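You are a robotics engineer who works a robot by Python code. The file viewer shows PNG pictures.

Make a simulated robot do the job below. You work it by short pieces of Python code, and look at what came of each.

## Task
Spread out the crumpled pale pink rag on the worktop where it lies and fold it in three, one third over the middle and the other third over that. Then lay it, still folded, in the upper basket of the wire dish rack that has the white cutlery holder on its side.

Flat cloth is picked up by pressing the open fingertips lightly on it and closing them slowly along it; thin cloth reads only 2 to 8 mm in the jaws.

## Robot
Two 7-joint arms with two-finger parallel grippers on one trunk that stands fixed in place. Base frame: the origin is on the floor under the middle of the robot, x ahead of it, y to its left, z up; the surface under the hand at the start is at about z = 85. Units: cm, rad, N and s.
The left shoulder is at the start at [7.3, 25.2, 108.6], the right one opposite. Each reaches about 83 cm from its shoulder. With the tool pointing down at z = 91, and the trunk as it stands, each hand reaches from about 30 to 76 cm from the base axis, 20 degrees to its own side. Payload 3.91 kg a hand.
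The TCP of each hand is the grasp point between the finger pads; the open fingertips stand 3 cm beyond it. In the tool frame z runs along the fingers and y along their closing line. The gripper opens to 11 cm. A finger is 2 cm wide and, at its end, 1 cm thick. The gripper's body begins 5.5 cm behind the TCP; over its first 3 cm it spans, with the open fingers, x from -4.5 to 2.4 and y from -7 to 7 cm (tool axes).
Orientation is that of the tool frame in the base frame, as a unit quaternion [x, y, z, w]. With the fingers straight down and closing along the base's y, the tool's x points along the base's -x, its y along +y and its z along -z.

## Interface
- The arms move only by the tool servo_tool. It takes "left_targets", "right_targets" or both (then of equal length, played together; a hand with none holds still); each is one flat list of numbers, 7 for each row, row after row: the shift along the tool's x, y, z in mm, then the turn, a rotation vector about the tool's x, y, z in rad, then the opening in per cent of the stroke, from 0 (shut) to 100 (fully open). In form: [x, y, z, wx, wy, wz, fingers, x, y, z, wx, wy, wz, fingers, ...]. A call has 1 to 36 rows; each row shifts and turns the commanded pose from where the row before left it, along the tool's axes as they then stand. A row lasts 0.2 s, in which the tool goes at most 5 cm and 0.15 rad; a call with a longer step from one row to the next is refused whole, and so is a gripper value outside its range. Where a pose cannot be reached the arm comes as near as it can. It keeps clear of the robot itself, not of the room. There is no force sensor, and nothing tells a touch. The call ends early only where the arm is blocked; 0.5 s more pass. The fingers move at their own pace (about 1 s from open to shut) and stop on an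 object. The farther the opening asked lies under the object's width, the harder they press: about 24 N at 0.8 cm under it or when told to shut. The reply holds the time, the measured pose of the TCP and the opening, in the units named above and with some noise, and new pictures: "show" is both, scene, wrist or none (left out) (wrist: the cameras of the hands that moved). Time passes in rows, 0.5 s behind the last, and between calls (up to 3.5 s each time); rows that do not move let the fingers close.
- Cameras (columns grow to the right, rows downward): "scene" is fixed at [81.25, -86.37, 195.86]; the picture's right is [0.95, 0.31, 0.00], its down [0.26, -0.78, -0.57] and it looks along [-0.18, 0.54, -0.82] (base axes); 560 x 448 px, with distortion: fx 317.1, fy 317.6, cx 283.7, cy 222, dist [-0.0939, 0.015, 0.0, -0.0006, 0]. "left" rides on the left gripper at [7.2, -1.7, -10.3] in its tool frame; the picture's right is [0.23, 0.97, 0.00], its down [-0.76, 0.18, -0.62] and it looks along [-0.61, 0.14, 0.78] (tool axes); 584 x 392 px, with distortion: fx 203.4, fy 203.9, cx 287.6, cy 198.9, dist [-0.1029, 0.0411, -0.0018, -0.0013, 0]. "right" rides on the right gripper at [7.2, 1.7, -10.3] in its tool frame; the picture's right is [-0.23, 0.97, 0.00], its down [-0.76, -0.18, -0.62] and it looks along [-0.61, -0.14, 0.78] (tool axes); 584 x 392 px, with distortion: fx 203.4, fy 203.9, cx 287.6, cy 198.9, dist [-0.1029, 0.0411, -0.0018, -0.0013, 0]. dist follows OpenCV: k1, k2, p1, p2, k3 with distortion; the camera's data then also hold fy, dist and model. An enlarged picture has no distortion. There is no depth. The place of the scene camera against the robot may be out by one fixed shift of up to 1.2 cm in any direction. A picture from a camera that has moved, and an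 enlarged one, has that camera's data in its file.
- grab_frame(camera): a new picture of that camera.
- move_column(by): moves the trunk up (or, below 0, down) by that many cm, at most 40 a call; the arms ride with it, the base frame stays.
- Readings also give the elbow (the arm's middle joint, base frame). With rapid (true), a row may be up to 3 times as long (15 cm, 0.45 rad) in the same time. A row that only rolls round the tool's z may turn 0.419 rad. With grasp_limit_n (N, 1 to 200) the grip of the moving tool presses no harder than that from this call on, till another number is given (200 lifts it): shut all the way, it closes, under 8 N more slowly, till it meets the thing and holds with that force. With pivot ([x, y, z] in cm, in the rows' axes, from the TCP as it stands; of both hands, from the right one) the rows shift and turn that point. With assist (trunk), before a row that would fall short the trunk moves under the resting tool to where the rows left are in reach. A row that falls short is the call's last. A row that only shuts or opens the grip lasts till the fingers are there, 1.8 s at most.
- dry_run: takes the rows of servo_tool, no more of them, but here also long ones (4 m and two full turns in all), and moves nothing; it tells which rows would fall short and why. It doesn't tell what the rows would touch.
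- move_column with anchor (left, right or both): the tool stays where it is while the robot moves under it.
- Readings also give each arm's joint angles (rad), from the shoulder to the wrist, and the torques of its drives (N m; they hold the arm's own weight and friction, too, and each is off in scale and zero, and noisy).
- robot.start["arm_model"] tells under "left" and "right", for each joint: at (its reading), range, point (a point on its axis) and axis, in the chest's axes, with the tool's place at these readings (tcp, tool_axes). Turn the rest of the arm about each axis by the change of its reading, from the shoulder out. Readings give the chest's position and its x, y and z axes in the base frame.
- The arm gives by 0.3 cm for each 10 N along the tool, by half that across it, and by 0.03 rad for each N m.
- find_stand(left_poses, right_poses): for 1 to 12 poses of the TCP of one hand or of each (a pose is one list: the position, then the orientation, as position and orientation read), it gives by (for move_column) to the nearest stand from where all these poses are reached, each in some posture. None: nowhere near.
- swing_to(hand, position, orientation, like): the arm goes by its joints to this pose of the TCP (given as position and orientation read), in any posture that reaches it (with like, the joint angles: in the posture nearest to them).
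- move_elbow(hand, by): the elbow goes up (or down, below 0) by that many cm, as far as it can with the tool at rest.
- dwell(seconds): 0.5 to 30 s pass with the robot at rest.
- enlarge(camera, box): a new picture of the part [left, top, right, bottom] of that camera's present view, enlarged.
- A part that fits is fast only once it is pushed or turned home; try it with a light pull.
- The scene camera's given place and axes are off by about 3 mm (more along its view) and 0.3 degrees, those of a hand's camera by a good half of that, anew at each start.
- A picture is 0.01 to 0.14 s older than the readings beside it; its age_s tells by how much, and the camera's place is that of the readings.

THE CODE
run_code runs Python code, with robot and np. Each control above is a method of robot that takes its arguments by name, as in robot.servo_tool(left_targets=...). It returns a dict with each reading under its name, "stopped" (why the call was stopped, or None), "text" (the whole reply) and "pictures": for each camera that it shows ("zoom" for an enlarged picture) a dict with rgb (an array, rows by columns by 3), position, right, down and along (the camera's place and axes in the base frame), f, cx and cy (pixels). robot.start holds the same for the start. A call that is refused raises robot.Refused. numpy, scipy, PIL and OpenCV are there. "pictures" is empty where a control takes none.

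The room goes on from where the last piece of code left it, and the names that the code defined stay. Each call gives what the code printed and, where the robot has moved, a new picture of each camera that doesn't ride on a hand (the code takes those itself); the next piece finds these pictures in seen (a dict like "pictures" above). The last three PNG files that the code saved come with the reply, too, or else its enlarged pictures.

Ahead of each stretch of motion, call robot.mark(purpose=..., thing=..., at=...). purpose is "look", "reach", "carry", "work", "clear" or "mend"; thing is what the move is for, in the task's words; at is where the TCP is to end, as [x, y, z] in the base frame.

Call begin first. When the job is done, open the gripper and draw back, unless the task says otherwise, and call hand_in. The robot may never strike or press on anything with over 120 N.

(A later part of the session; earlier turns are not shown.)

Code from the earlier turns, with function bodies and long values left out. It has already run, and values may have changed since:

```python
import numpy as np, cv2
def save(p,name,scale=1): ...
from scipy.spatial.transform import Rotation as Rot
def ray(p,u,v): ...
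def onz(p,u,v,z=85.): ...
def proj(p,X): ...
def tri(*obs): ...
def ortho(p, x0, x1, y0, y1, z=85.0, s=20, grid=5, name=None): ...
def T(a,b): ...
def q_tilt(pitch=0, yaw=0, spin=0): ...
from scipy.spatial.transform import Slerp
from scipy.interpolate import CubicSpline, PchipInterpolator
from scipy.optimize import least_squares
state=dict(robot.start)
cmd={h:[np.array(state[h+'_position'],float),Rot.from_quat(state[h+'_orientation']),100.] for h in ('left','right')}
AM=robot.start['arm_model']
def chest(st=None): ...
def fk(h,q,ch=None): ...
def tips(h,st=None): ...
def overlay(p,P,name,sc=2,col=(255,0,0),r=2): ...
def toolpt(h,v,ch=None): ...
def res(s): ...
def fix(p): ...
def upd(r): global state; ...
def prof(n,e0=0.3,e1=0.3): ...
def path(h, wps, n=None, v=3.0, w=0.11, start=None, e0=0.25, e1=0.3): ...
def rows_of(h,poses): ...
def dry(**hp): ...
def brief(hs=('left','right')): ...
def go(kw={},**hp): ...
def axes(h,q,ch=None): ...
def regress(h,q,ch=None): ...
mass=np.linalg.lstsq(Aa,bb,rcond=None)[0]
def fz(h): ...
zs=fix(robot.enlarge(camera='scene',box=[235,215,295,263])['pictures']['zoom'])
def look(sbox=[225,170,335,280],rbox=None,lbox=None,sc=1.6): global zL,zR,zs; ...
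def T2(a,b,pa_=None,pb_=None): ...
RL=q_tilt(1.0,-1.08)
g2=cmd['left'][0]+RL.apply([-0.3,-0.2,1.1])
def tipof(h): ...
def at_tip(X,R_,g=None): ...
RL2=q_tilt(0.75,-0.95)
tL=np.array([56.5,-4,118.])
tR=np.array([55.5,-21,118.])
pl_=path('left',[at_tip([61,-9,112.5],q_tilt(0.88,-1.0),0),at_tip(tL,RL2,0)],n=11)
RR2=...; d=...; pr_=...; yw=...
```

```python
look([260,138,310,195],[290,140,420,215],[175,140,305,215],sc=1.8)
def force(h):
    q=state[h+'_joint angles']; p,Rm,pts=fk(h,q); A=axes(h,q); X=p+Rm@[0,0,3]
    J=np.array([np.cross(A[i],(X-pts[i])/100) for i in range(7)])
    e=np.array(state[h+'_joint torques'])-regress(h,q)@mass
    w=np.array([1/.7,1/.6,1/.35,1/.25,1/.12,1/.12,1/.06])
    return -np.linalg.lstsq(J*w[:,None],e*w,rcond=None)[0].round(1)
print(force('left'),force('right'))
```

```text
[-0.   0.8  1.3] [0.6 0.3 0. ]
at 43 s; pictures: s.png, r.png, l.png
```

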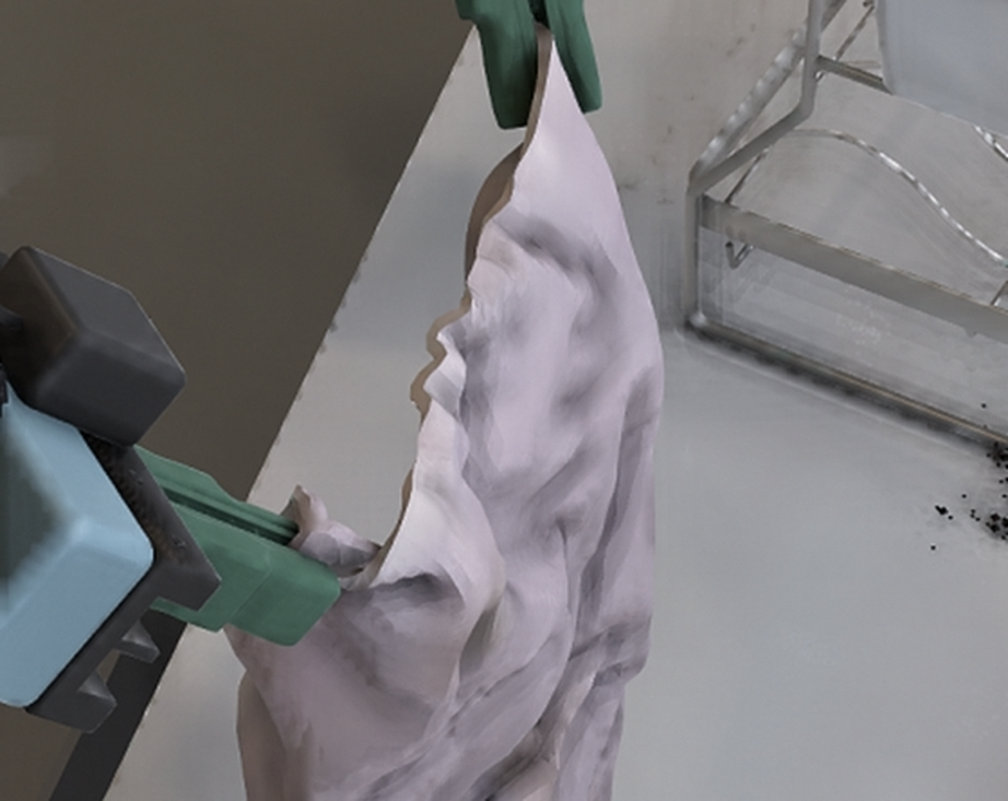

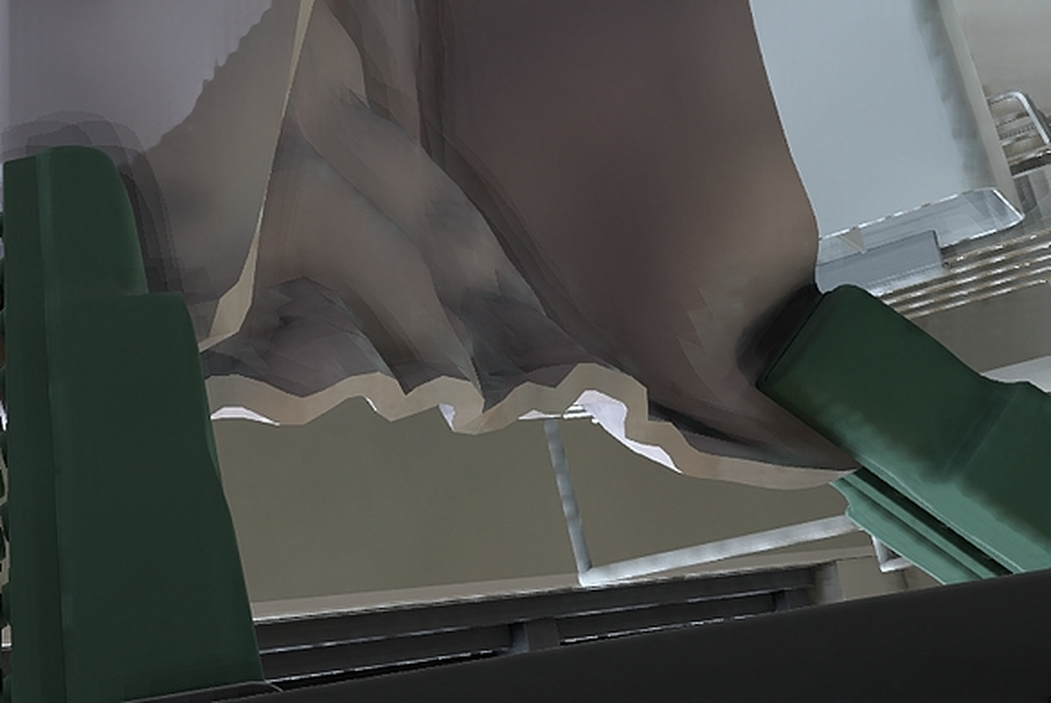

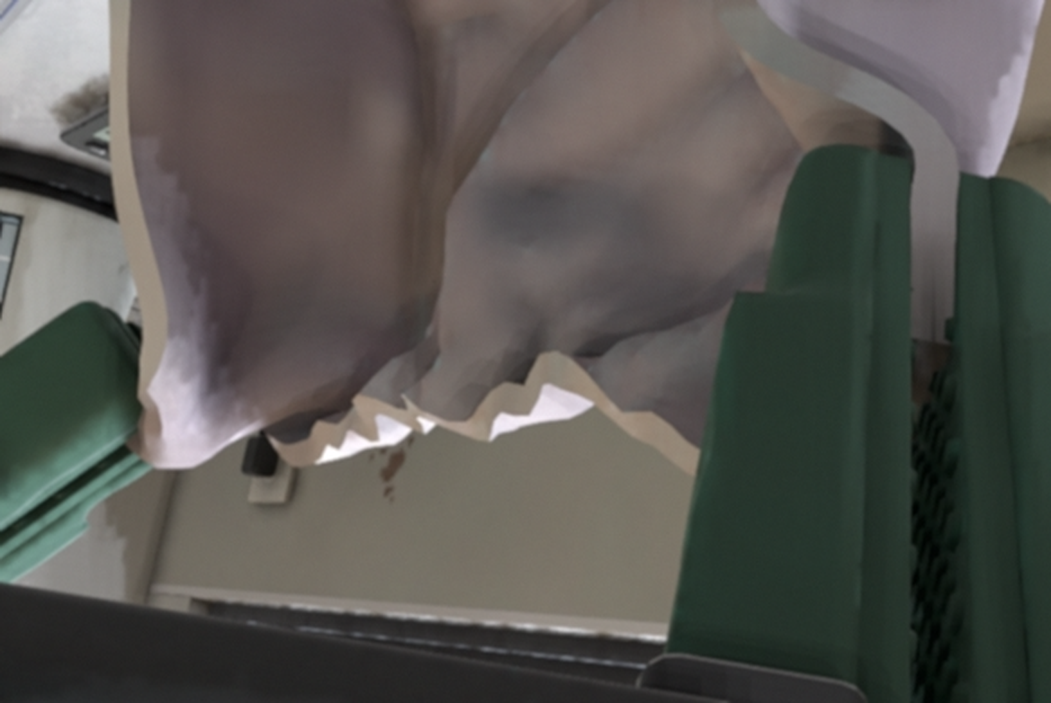

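```python
RR2=q_tilt(0.75,0.75)
tL=np.array([56.5,-2.2,118.]);tR=np.array([55.5,-22.7,118.])
pl_=path('left',[at_tip(tL,RL2,0)],n=4);pr_=path('right',[at_tip(tR,RR2,0)],n=4)
d=dry(left=pl_,right=pr_)
if 'every row' in d['text']:
    robot.mark(purpose='work',thing='pale pink rag',at=[float(x) for x in pl_[-1][0]])
    r=go(left=pl_,right=pr_); print(force('left'),force('right'))
    look([250,130,325,220],[250,0,450,220],[150,0,350,220],sc=1.7)
```

```text
dry: every row is in reach
left [55.34, -0.55, 120.09] err [ 0.03 -0.01 -0.11] [ 0.005  0.001 -0.004] w 0.22 q [2.686, 0.293, -1.157, 1.312, -1.382, 1.461, -2.897] tq [17.16, 0.05, 6.99, -2.23, -0.16, -0.6, -0.09] elb [37.2, 32.06, 115.18]
right [54.06, -24.25, 119.99] err [ 0.06 -0.16 -0.21] [-0.007  0.002  0.   ] w 0.32 q [-0.483, 2.313, 2.058, 1.52, -1.307, 1.634, -3.011] tq [14.75, 2.89, 6.43, -1.36, -0.27, -0.59, -0.05] elb [30.28, -47.95, 111.22]
t 43.8 chest [7.28, -0.02, 100.21]
[ 0.8 -1.1  0.3] [1.1 1.5 0.3]
at 45 s; pictures: scene, s.png, r.png, l.png
```

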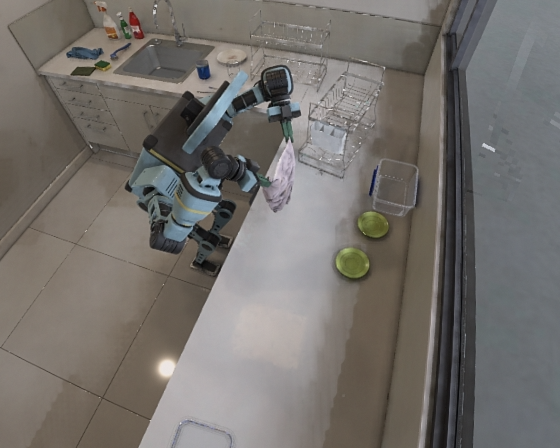

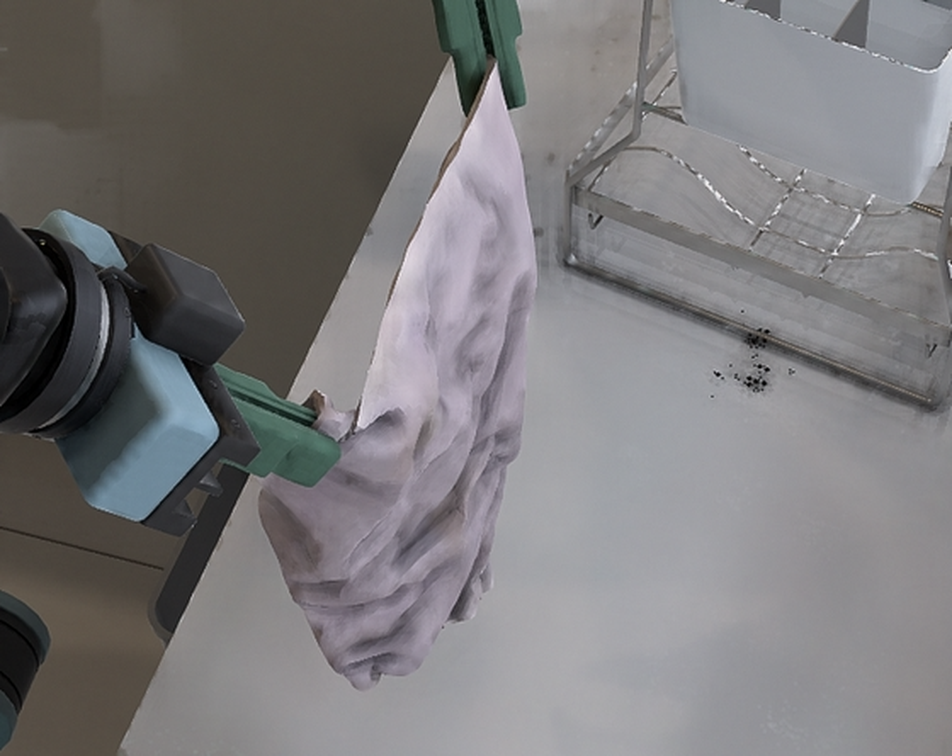

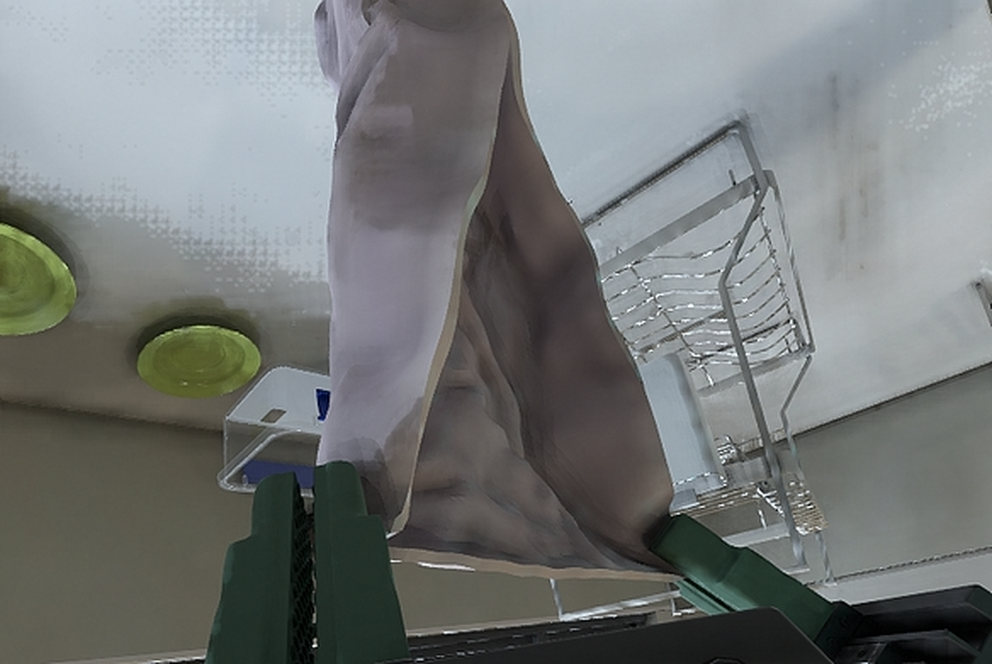

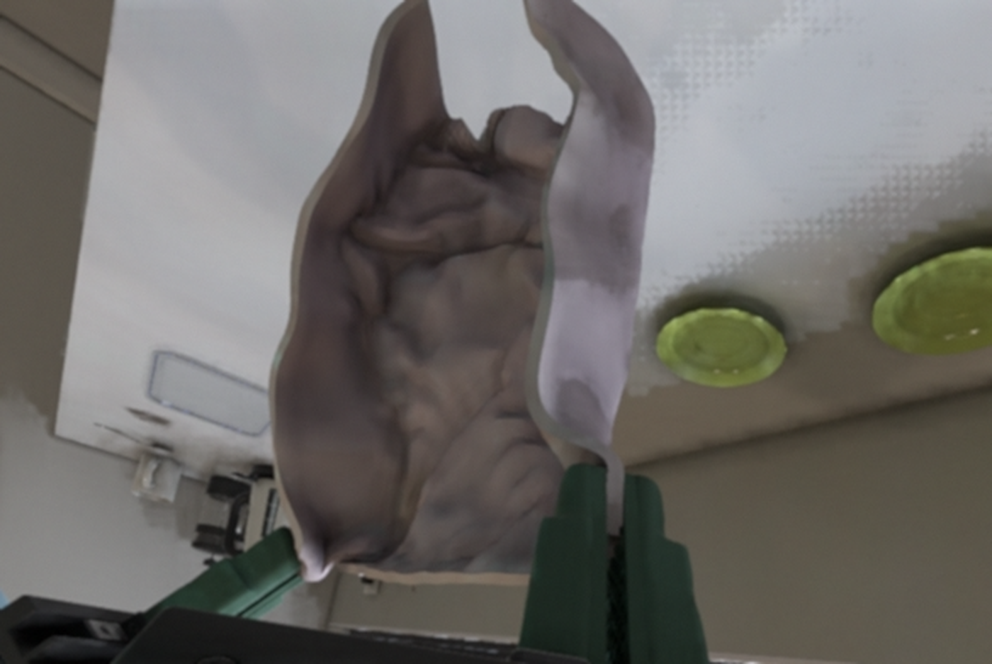

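```python
k=1.7
for uv in [(365,688),(485,590),(460,620)]:
    print([onz(zs,uv[0]/k,uv[1]/k,z).round(1) for z in (90,92,94,96)])
for uv in [(520,106),(480,140)]:
    print('L',[onz(zL,uv[0]/k,uv[1]/k,z).round(1) for z in (90,92,94,96)])
RL3=q_tilt(0.6,-0.85);RR3=q_tilt(0.6,0.55)
xz=[(50,113),(50.5,110.5),(58,106.5),(66.5,97.5),(71.5,87.8)]
fr=[0.3,0.4,0.6,0.8,1]
def sl(a,b,f): return Slerp([0,1],Rot.concatenate([a,b]))(f)
def both(wl,wr,n,e0=0.2,e1=0.3):
    # the same timing for both hands
    Pl=[cmd['left'][0]+cmd['left'][1].apply([0,0,3])]+[np.array(w[0],float) for w in wl]
    Pr=[cmd['right'][0]+cmd['right'][1].apply([0,0,3])]+[np.array(w[0],float) for w in wr]
    Rl=[cmd['left'][1]]+[w[1] for w in wl];Rr=[cmd['right'][1]]+[w[1] for w in wr]
    Gl=[cmd['left'][2]]+[w[2] for w in wl];Gr=[cmd['right'][2]]+[w[2] for w in wr]
    d=[max(np.linalg.norm(Pl[i+1]-Pl[i])/3,np.linalg.norm(Pr[i+1]-Pr[i])/3,(Rl[i].inv()*Rl[i+1]).magnitude()/.11,(Rr[i].inv()*Rr[i+1]).magnitude()/.11,0.3) for i in range(len(wl))]
    s=np.r_[0,np.cumsum(d)]; u=np.clip(prof(n,e0,e1)*s[-1],0,s[-1]); out=[]
    for P,Rs,G in((Pl,Rl,Gl),(Pr,Rr,Gr)):
        pp=PchipInterpolator(s,np.array(P))(u); rr=Slerp(s,Rot.concatenate(Rs))(u); gg=np.interp(u,s,G)
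        out.append([at_tip(pp[i],rr[i],float(gg[i])) for i in range(n)])
    return out
wl=[([x,-1.2,z],sl(RL2,RL3,f),0) for (x,z),f in zip(xz,fr)]
wr=[([x-0.3,-21.6,z],sl(RR2,RR3,f),0) for (x,z),f in zip(xz,fr)]
pl_,pr_=both(wl,wr,22)
d=dry(left=pl_,right=pr_)
```

```text
[array([ 53.7, -13.7,  90. ]), array([ 54.2, -15.1,  92. ]), array([ 54.8, -16.5,  94. ]), array([ 55.3, -17.9,  96. ])]
[array([57.5, -6. , 90. ]), array([58. , -7.6, 92. ]), array([58.4, -9.1, 94. ]), array([ 58.9, -10.6,  96. ])]
[array([56.9, -8.3, 90. ]), array([57.3, -9.7, 92. ]), array([ 57.8, -11.2,  94. ]), array([ 58.3, -12.7,  96. ])]
L [array([ 59.6, -19.1,  90. ]), array([ 58.8, -17.4,  92. ]), array([ 58. , -15.7,  94. ]), array([ 57.2, -14. ,  96. ])]
L [array([ 59.4, -22.9,  90. ]), array([ 58.6, -21. ,  92. ]), array([ 57.8, -19.1,  94. ]), array([ 57. , -17.1,  96. ])]
dry: left hand would fall short: row 17, 18, 19, 20 (row 17: joint 7 at its end (1 is at the shoulder); short by 0.9 cm and 0.0 rad; another posture of the arm reaches the last pose; with assist the robot looks for a place from which the rows are in reach)
at 45 s; pictures: scene
```

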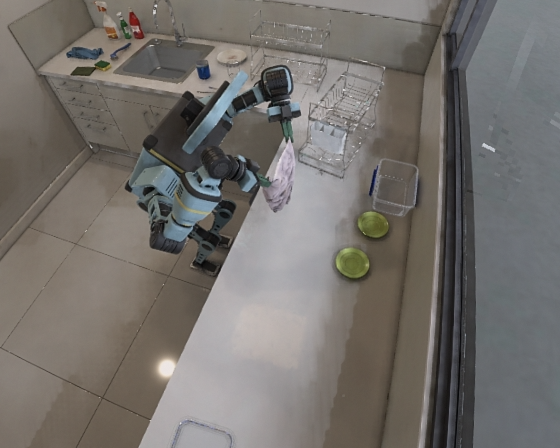

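```python
def ik(h,p,R_,q0,ch=None,wreg=0.02):
    lo,hi=np.array(AM[h]['range']).T; q0=np.clip(np.array(q0,float),lo+1e-3,hi-1e-3)
    def f(q):
        P,Rm,_=fk(h,q,ch); return np.r_[(P-p),Rot.from_matrix(R_.as_matrix().T@Rm).as_rotvec()*20,wreg*10*(q-q0)]
    s=least_squares(f,q0,bounds=(lo,hi)); return s.x,np.linalg.norm(s.fun[:6])
def seg(a,b,n=12): return np.linspace(a,b,n)
rackpts=np.vstack([seg([57.3,22,85],[57.3,22,119.5],30),seg([57.3,22,119.5],[74.6,18.6,119.5]),seg([59.6,16,112],[74,13,112]),seg([60.5,16.5,101],[73.5,14,101]),seg([59.6,16,112],[60.5,16.5,101]),seg([57.2,22,112],[65.1,61.7,112],30),seg([53.9,22,88],[76.6,17.8,88])])
def body(h,q,ch=None):
    p,Rm,pts=fk(h,q,ch)
    S=[(x,5.5) for x in seg(pts[3],pts[5],8)]+[(x,4.8) for x in seg(pts[5],p-Rm[:,2]*12,3)]
    S+=[(p+Rm@[0,y,z],2.8) for y in(-4,0,4) for z in(-7,-10)]+[(p+Rm@[-3.2,0,-9],2.2),(p+Rm@[7.6,0,-11.5],3.0)]
    return S
def clear(h,poses,pts=None,ch=None,q=None):
    q=q if q is not None else state[h+'_joint angles']; out=[]
    pts=rackpts if pts is None else pts
    for p,R_,g in poses:
        q,e=ik(h,p,R_,q,ch); out.append((round(e,1),round(min(np.linalg.norm(pts-c,axis=1).min()-r_ for c,r_ in body(h,q,ch)),1)))
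    return [tuple(map(float,o)) for o in out],q.round(2)
xz=[(48.5,112.5),(49.5,109.5),(58,105.5),(66.5,97),(71.3,87.8)]
for yl,yr in [(-0.65,0.55),(-0.55,0.5),(-0.45,0.45)]:
    RL3=q_tilt(0.62,yl);RR3=q_tilt(0.55,yr)
    wl=[([x,-2.2-1.6*min(1,f/.4),z],sl(RL2,RL3,f),0) for (x,z),f in zip(xz,[.4,.55,.85,1,1])]
    wr=[([x-0.3,-22.6-1.6*min(1,f/.4),z],sl(RR2,RR3,f),0) for (x,z),f in zip(xz,[.4,.55,.85,1,1])]
    pl_,pr_=both(wl,wr,22)
    d=dry(left=pl_,right=pr_)
    if 'every row' in d['text']: break
print(yl,clear('left',pl_))
```

```text
dry: right hand would fall short: row 19, 20 (row 19: joint 7 at its end (1 is at the shoulder); short by 1.6 cm and 0.0 rad; another posture of the arm reaches the last pose; with assist the robot looks for a place from which the rows are in reach)
dry: every row is in reach
-0.55 ([(0.0, 10.6), (0.0, 11.8), (0.0, 13.1), (0.0, 14.1), (0.0, 14.5), (0.0, 14.4), (0.0, 13.7), (0.0, 12.8), (0.0, 11.5), (0.0, 10.2), (0.0, 9.2), (0.0, 8.2), (0.0, 7.3), (0.0, 6.2), (0.0, 4.9), (0.0, 4.0), (0.0, 3.4), (0.0, 3.1), (0.0, 2.8), (0.0, 2.7), (0.0, 2.6), (0.0, 2.6)], array([ 2.32,  0.16, -1.55,  1.18, -1.79,  1.11, -2.6 ]))
at 45 s; pictures: scene
```

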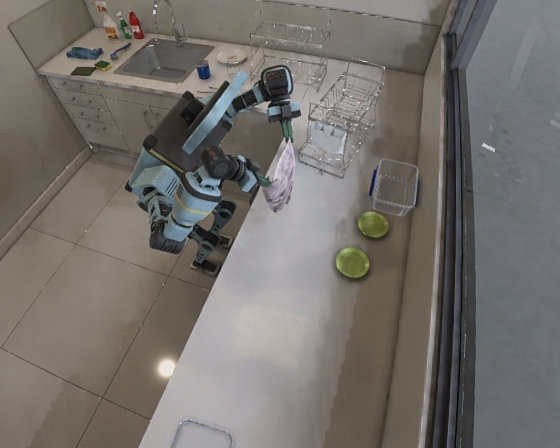

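```python
RL3=q_tilt(0.62,-0.55);RR3=q_tilt(0.55,0.47)
F=[.4,.55,.85,1,1]; DY=[-3.2,-3.9,-4.1,-4.1,-4.1]
wl=[([x,-2.2+dy,z],sl(RL2,RL3,f),0) for (x,z),f,dy in zip(xz,F,DY)]
wr=[([x-0.3,-22.6+dy,z],sl(RR2,RR3,f),0) for (x,z),f,dy in zip(xz,F,DY)]
pl_,pr_=both(wl,wr,22)
d=dry(left=pl_,right=pr_); print(clear('left',pl_))
if 'every row' in d['text']:
    robot.mark(purpose='work',thing='pale pink rag',at=[float(x) for x in pl_[-1][0]])
    r=go(left=pl_,right=pr_); print(force('left'),force('right'))
    look([235,175,335,265],[],[],sc=1.7)
```

```text
dry: every row is in reach
([(0.0, 10.6), (0.0, 11.8), (0.0, 13.0), (0.0, 14.0), (0.0, 14.5), (0.0, 14.4), (0.0, 13.8), (0.0, 13.0), (0.0, 11.8), (0.0, 10.7), (0.0, 9.8), (0.0, 8.9), (0.0, 8.0), (0.0, 7.1), (0.0, 6.0), (0.0, 5.3), (0.0, 4.7), (0.0, 4.3), (0.0, 4.1), (0.0, 3.9), (0.0, 3.8), (0.0, 3.8)], array([ 2.33,  0.09, -1.56,  1.11, -1.78,  1.1 , -2.6 ]))
left [69.97, -5.49, 90.02] err [ 0.16 -0.1  -0.22] [0.003 0.    0.002] w 0.22 q [2.262, 0.082, -1.464, 1.11, -1.859, 1.148, -2.618] tq [21.25, 0.1, 7.73, 0.04, -0.25, -0.55, -0.03] elb [42.03, 24.87, 101.7]
right [69.5, -27.38, 90.19] err [-0.1   0.03 -0.17] [-0.008  0.002  0.002] w 0.32 q [-0.848, 2.342, 1.641, 1.403, -1.602, 1.173, -2.991] tq [20.19, 1.26, 8.89, -0.57, -0.12, -0.46, -0.05] elb [34.13, -47.12, 101.58]
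t 49.6 chest [7.35, -0.12, 100.55]
[ 1.  -0.6 -0.1] [ 1.3  1.  -1. ]
at 50 s; pictures: scene, s.png, r.png, l.png
```

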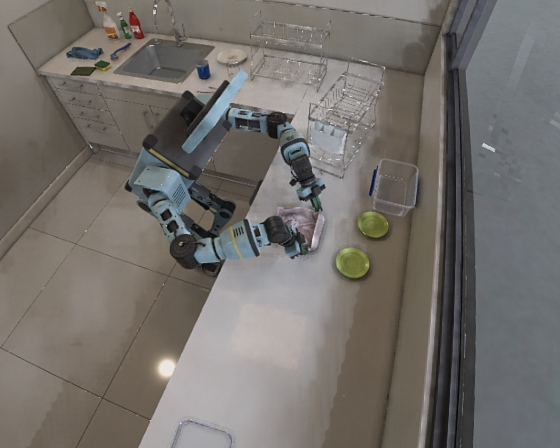

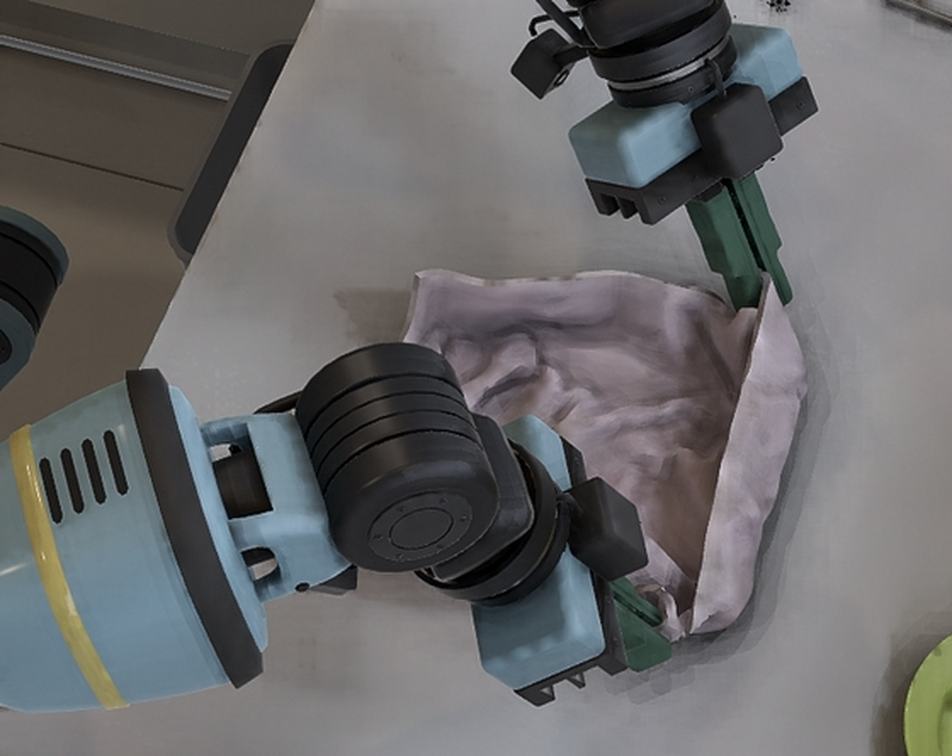

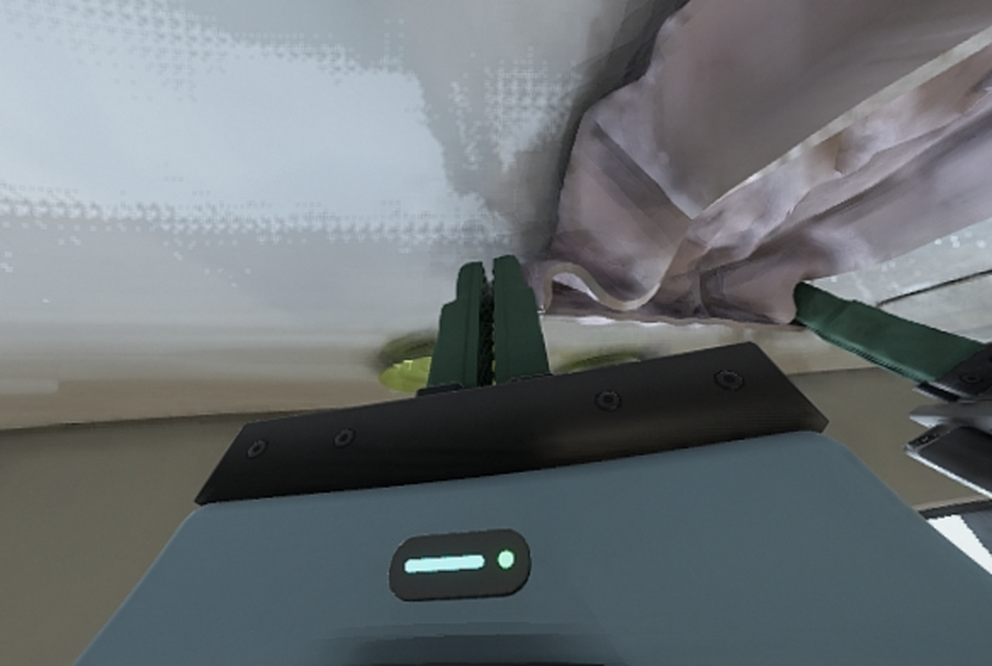

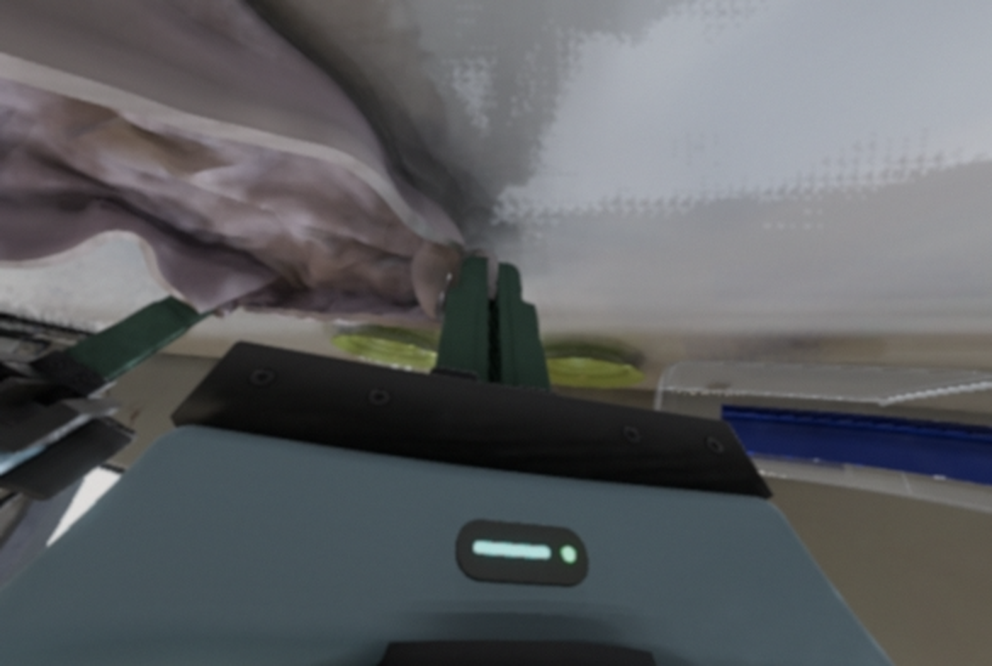

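```python
Rr=cmd['right'][1];p=cmd['right'][0]
robot.mark(purpose='reach',thing='pale pink rag',at=[50,-26,98])
RR4=q_tilt(0.3,0.2)
pa=[(p+[0,-0.3,0],Rr,12),(p+[0,-0.7,0.2],Rr,22)]
pa+=path('right',[(p+[-2.5,-2.5,6],Rr,25),([48,-27,100],RR4,45)],n=10,start=pa[-1])
d=dry(right=pa)
if 'every row' in d['text']:
    r=go(right=pa)
    look([245,185,340,265],[170,30,430,220],[],sc=1.8)
```

```text
dry: right hand would fall short: row 4 (row 4: joint 7 at its end (1 is at the shoulder); short by 2.0 cm and 0.0 rad; another posture of the arm reaches the last pose; with assist the robot looks for a place from which the rows are in reach)
at 50 s; pictures: scene
```

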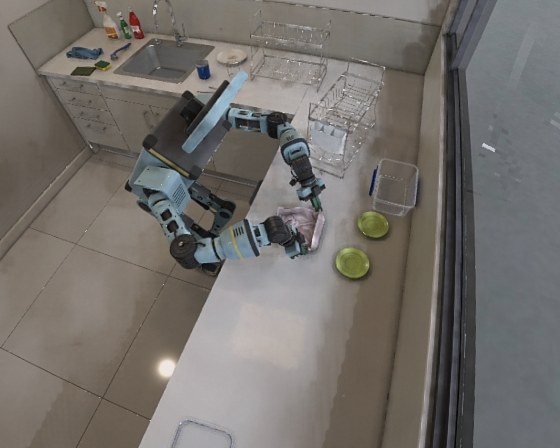

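```python
Rr1=q_tilt(0.55,0.40)
pa=[(p+[0,-0.3,0],q_tilt(0.55,0.44),12),(p+[0,-0.7,0.2],Rr1,22)]
pa+=path('right',[(p+[-2.5,-2.5,6],q_tilt(0.5,0.25),25),([48,-27,100],RR4,45)],n=10,start=pa[-1])
d=dry(right=pa)
if 'every row' in d['text']:
    r=go(right=pa)
    look([245,185,340,265],[170,30,430,220],[],sc=1.8)
```

```text
dry: every row is in reach
right [47.91, -27.01, 99.76] err [-0.09 -0.01 -0.24] [-0.     0.005  0.002] w 4.97 q [-0.518, 2.105, 1.684, 2.042, -1.377, 1.693, -2.306] tq [14.0, 3.05, 7.66, -2.3, -0.36, -0.28, 0.01] elb [26.57, -52.35, 106.96]
t 53.0 chest [7.35, -0.03, 100.23]
at 53 s; pictures: scene, s.png, r.png, l.png
```

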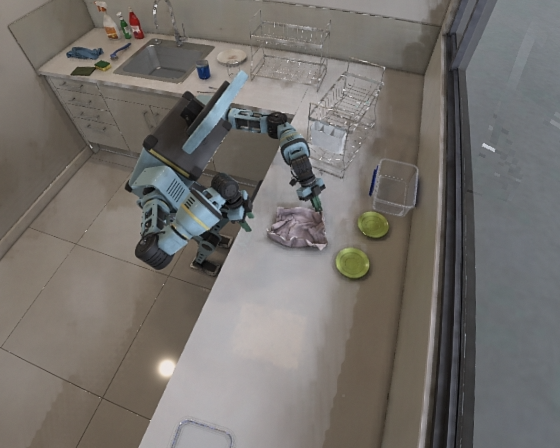

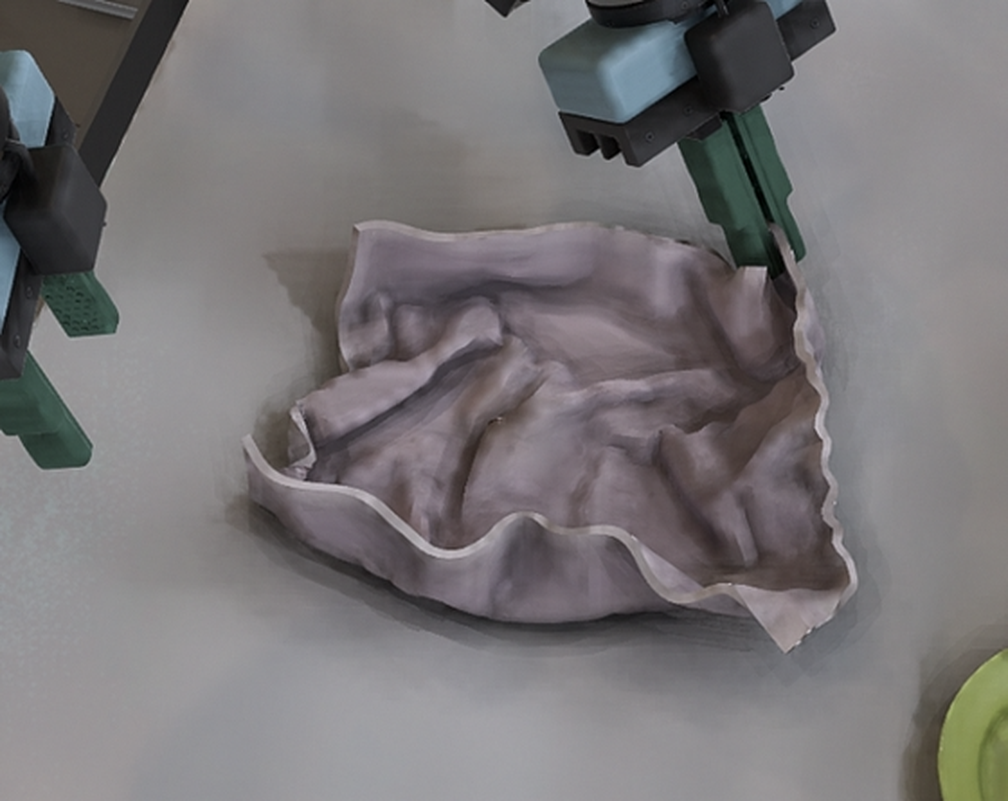

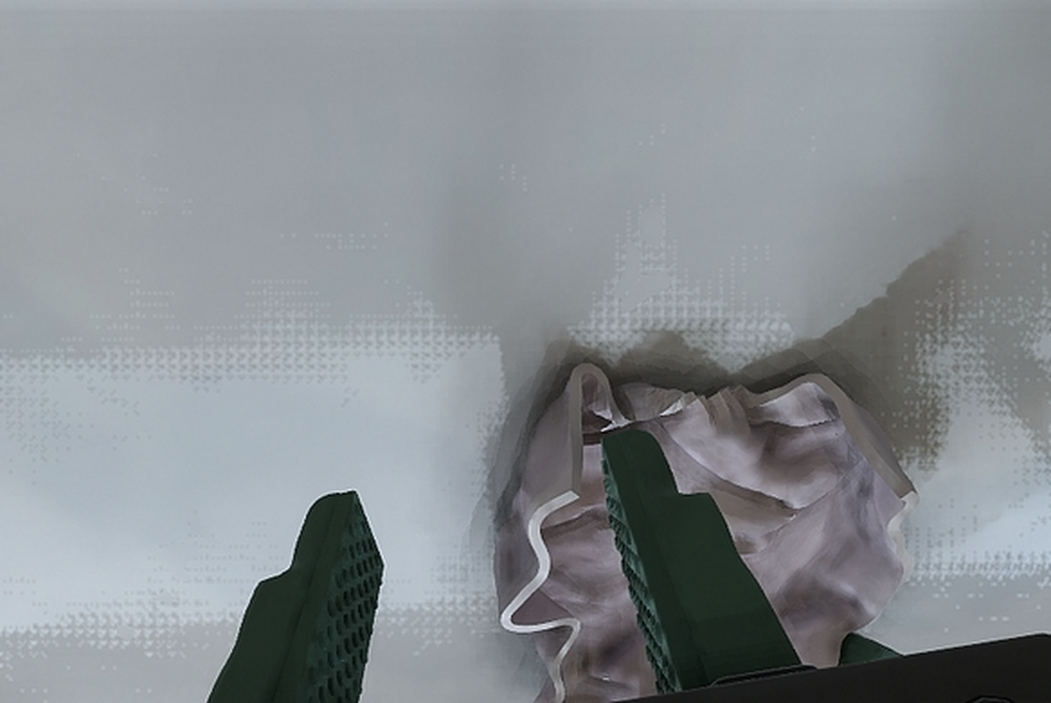

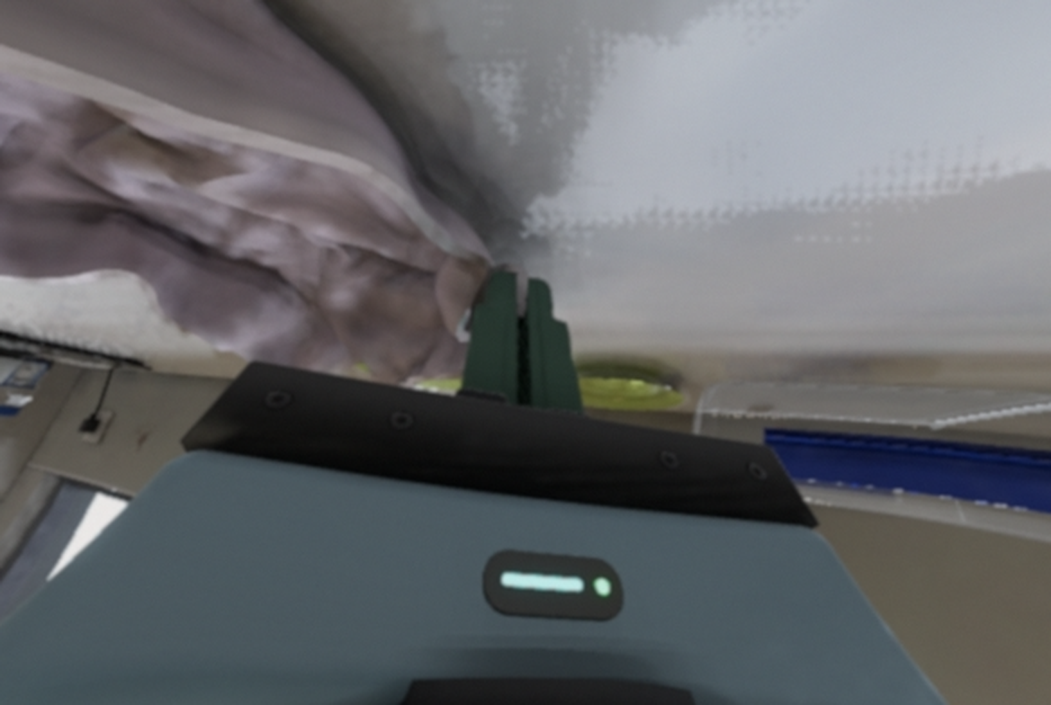

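```python
k=1.8
C4=T2((247,438),(575,497),zs,zR);print('C4',C4)
print('C3',T2((357,228),(915,497),zs,zR))
print('C4 side',T2((285,482),(537,525),zs,zR),T2((350,492),(547,562),zs,zR),T2((445,553),(505,620),zs,zR))
print('C4 foot',T2((252,503),(585,366),zs,zR))
print('C3 foot',T2((347,368),(820,376),zs,zR))
print('C1',[onz(zs,788/k,652/k,z).round(1) for z in (87,89,91)])
```

```text
C4 (array([ 54.06, -23.53,  91.66]), array([0.07, 0.07]))
C3 (array([ 54.87, -12.43,  91.78]), array([0.16, 0.16]))
C4 side (array([ 55.98, -24.57,  90.96]), array([0.09, 0.09])) (array([ 58.45, -24.02,  90.58]), array([0.07, 0.07])) (array([ 62.73, -25.4 ,  90.15]), array([0.03, 0.03]))
C4 foot (array([ 53.7 , -22.44,  85.35]), array([0.26, 0.26]))
C3 foot (array([ 54.98, -13.79,  84.77]), array([0.85, 0.85]))
C1 [array([ 76.3, -23.7,  87. ]), array([ 76.4, -24.9,  89. ]), array([ 76.5, -26.1,  91. ])]
at 53 s; pictures: none, as the robot has not moved
```

```python
RR5=q_tilt(0.5,-0.2)
tip=np.array([55.7,-24.0,89.4])
pa=path('right',[at_tip(tip-RR5.apply([0,0,4]),RR5,38),at_tip(tip,RR5,36)],n=8)
pa+=[at_tip(tip,RR5,18),at_tip(tip,RR5,0)]
d=dry(right=pa)
if 'every row' in d['text']:
    robot.mark(purpose='reach',thing='pale pink rag',at=[float(x) for x in pa[-1][0]])
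    r=go(right=pa)
    look([245,185,340,265],[190,60,410,220],None,sc=1.8)
```

```text
dry: every row is in reach
right [54.15, -23.67, 91.84] err [-0.14  0.04 -0.19] [0.    0.011 0.002] w 0.24 q [-0.646, 2.25, 1.52, 2.073, -1.805, 1.541, -1.765] tq [15.62, 1.84, 8.33, -1.74, -0.54, -0.07, -0.03] elb [31.05, -49.03, 105.9]
t 55.9 chest [7.35, 0.04, 100.53]
at 56 s; pictures: scene, s.png, r.png
```

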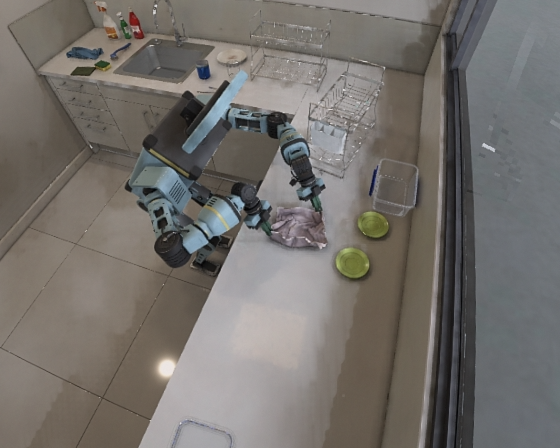

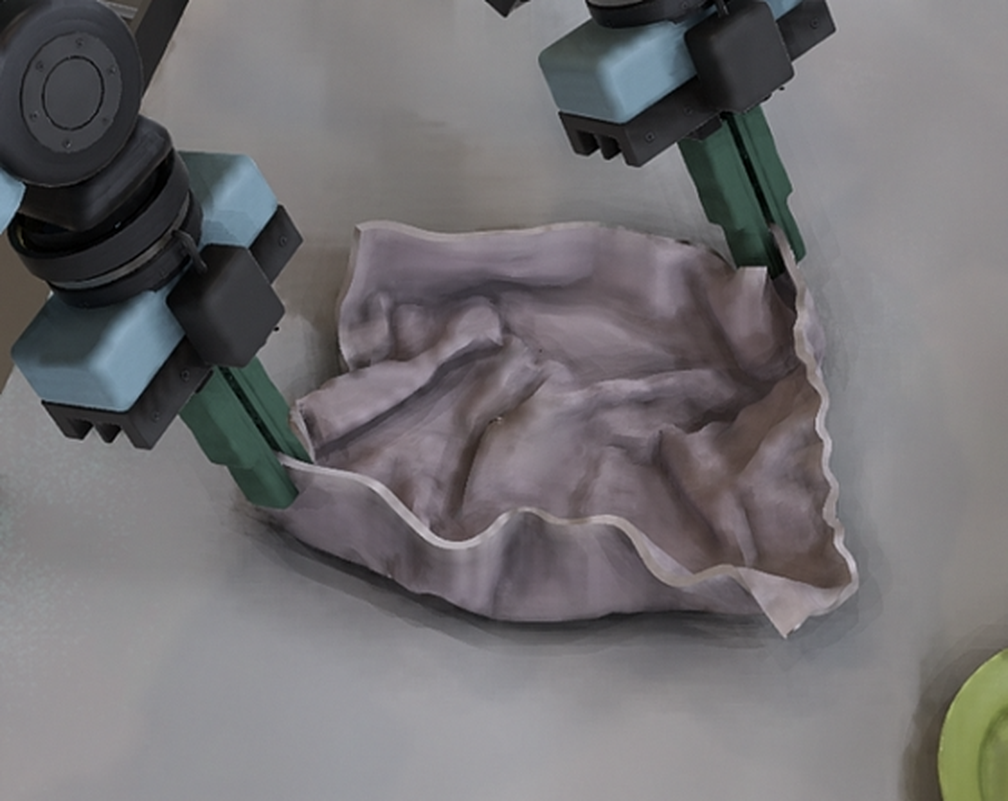

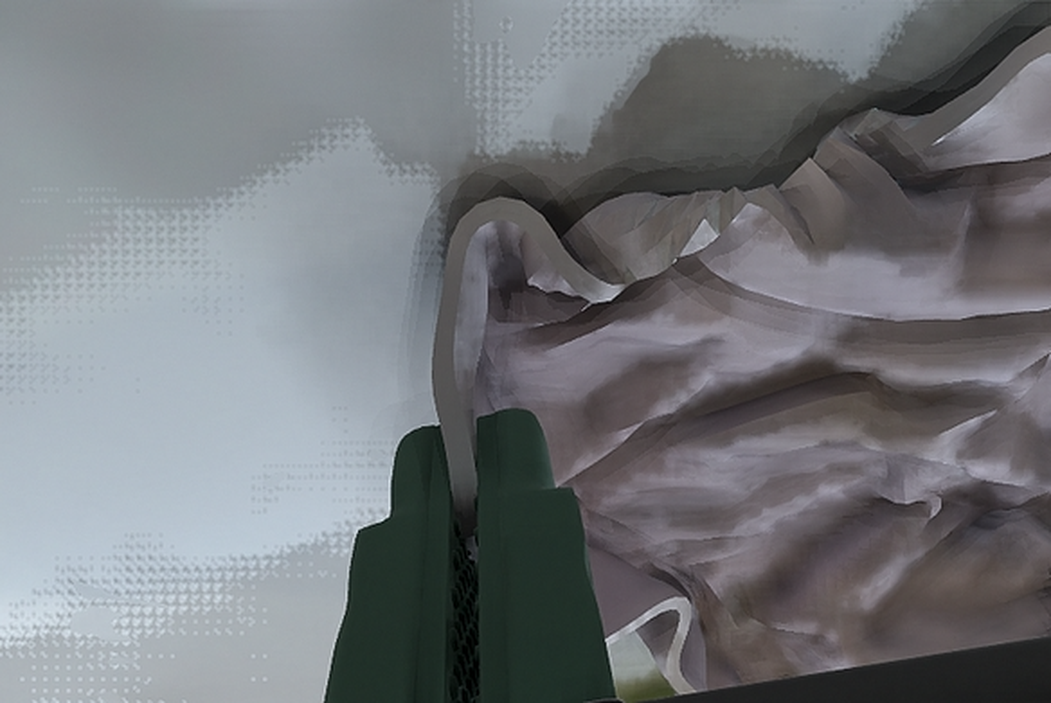

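```python
def qr(pitch,yaw,roll): return q_tilt(pitch,yaw)*Rot.from_euler('x',roll)
RR6=qr(0.15,-0.65,-0.5); RL6=qr(0.5,-0.55,0.1)
print(RR6.as_matrix().round(2),RL6.as_matrix().round(2))
tL=np.array([68.7,-7.0,86.5]);tR=np.array([48.3,-27.2,86.5]); print(np.linalg.norm(tL-tR))
pl_,pr_=both([((tipof('left')+tL)/2+[0.5,0,0.3],sl(cmd['left'][1],RL6,.5),0),(tL,RL6,0)],[([51.5,-26.2,88.8],sl(RR5,RR6,.5),0),(tR,RR6,0)],10)
d=dry(left=pl_,right=pr_); print(clear('left',pl_))
if 'every row' in d['text']:
    robot.mark(purpose='work',thing='pale pink rag',at=[float(x) for x in pr_[-1][0]])
    r=go(left=pl_,right=pr_); print(force('left'),force('right'))
    look([235,185,340,270],[],None,sc=1.8)
```

```text
[[-0.79  0.47  0.39]
 [ 0.6   0.74  0.3 ]
 [-0.15  0.47 -0.87]] [[-0.75  0.56  0.35]
 [ 0.46  0.82 -0.33]
 [-0.48 -0.09 -0.87]]
28.708883642524317
dry: every row is in reach
([(0.0, 3.8), (0.0, 3.7), (0.0, 3.7), (0.0, 3.6), (0.0, 3.6), (0.0, 3.6), (0.0, 3.6), (0.0, 3.7), (0.0, 3.7), (0.0, 3.7)], array([ 2.24,  0.07, -1.42,  1.08, -1.74,  1.23, -2.69]))
left [67.65, -5.95, 89.1] err [ 0.01  0.05 -0.02] [ 0.005  0.002 -0.003] w 0.22 q [2.239, 0.066, -1.424, 1.073, -1.731, 1.229, -2.695] tq [20.88, -1.06, 8.29, -0.1, 0.07, -0.52, -0.04] elb [42.24, 24.4, 101.11]
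right [46.99, -28.09, 88.95] err [-0.13  0.02 -0.15] [0.005 0.004 0.   ] w 0.24 q [-0.768, 1.808, 1.595, 2.269, -1.566, 1.201, -1.562] tq [10.89, 1.94, 7.61, -1.03, -0.16, -0.49, 0.03] elb [19.23, -56.92, 101.28]
t 58.3 chest [7.42, -0.0, 100.65]
[ 1.  -0.4 -0.6] [ 0.9  0.7 -0.4]
at 59 s; pictures: scene, s.png, r.png
```

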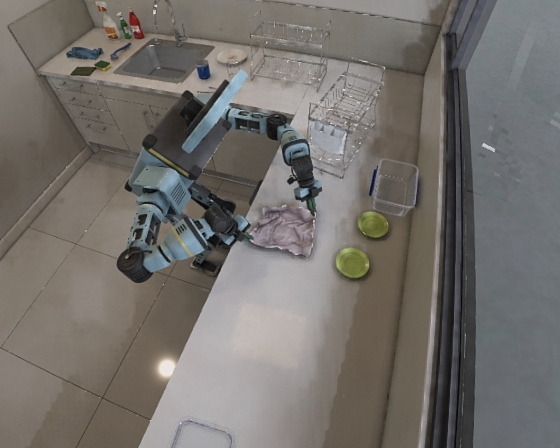

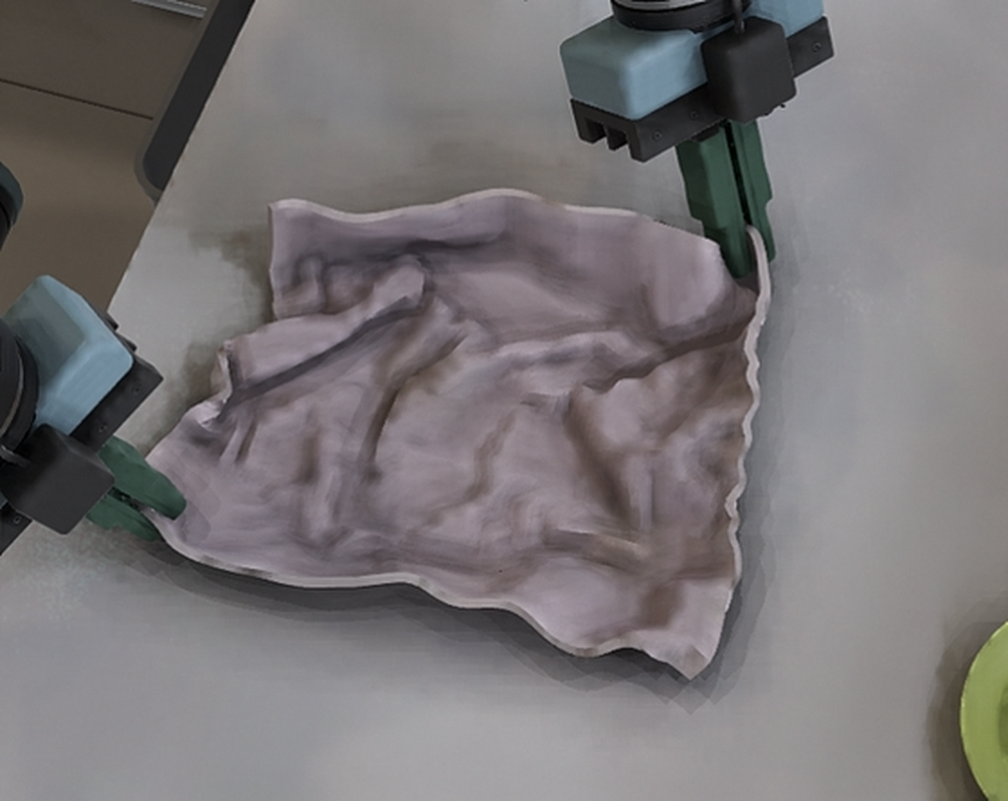

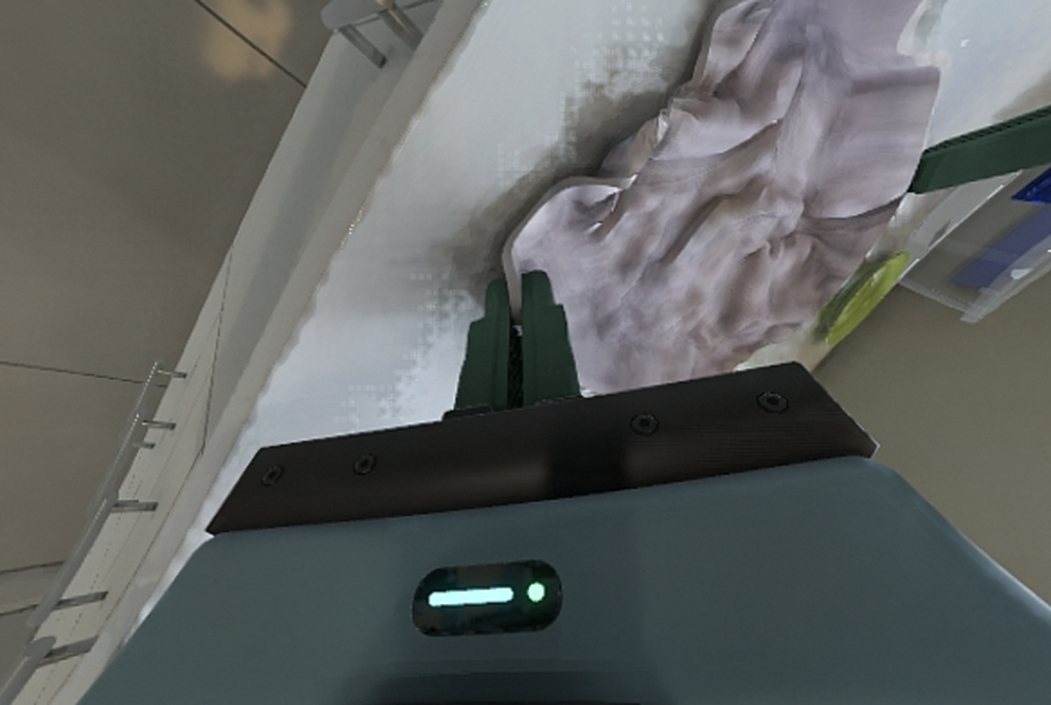

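```python
tL=np.array([69.3,-6.3,86.3]);tR=np.array([46.8,-28.7,86.2]); print(np.linalg.norm(tL-tR))
pl_,pr_=both([(tL,RL6,0)],[(tR,RR6,0)],4)
d=dry(left=pl_,right=pr_)
if 'every row' in d['text']:
    robot.mark(purpose='work',thing='pale pink rag',at=[float(x) for x in pr_[-1][0]])
    r=go(left=pl_,right=pr_); print(force('left'),force('right'))
    look([235,185,340,270],[],None,sc=1.8)
```

```text
31.749330701606922
dry: every row is in reach
left [68.42, -5.38, 88.83] err [ 0.18 -0.08 -0.09] [ 0.005  0.004 -0.003] w 0.22 q [2.234, 0.072, -1.422, 1.056, -1.726, 1.225, -2.721] tq [21.6, -0.16, 8.08, -0.21, -0.1, -0.57, -0.02] elb [42.32, 24.57, 100.71]
right [45.46, -29.66, 88.68] err [-0.16 -0.05 -0.12] [0.007 0.005 0.001] w 0.24 q [-0.761, 1.733, 1.588, 2.309, -1.55, 1.199, -1.604] tq [10.11, 2.2, 7.75, -1.27, -0.13, -0.34, 0.08] elb [17.26, -57.5, 100.98]
t 59.8 chest [7.42, -0.01, 100.65]
[ 0.3 -0.9 -1. ] [ 1.6  1.6 -1.4]
at 60 s; pictures: scene, s.png, r.png
```

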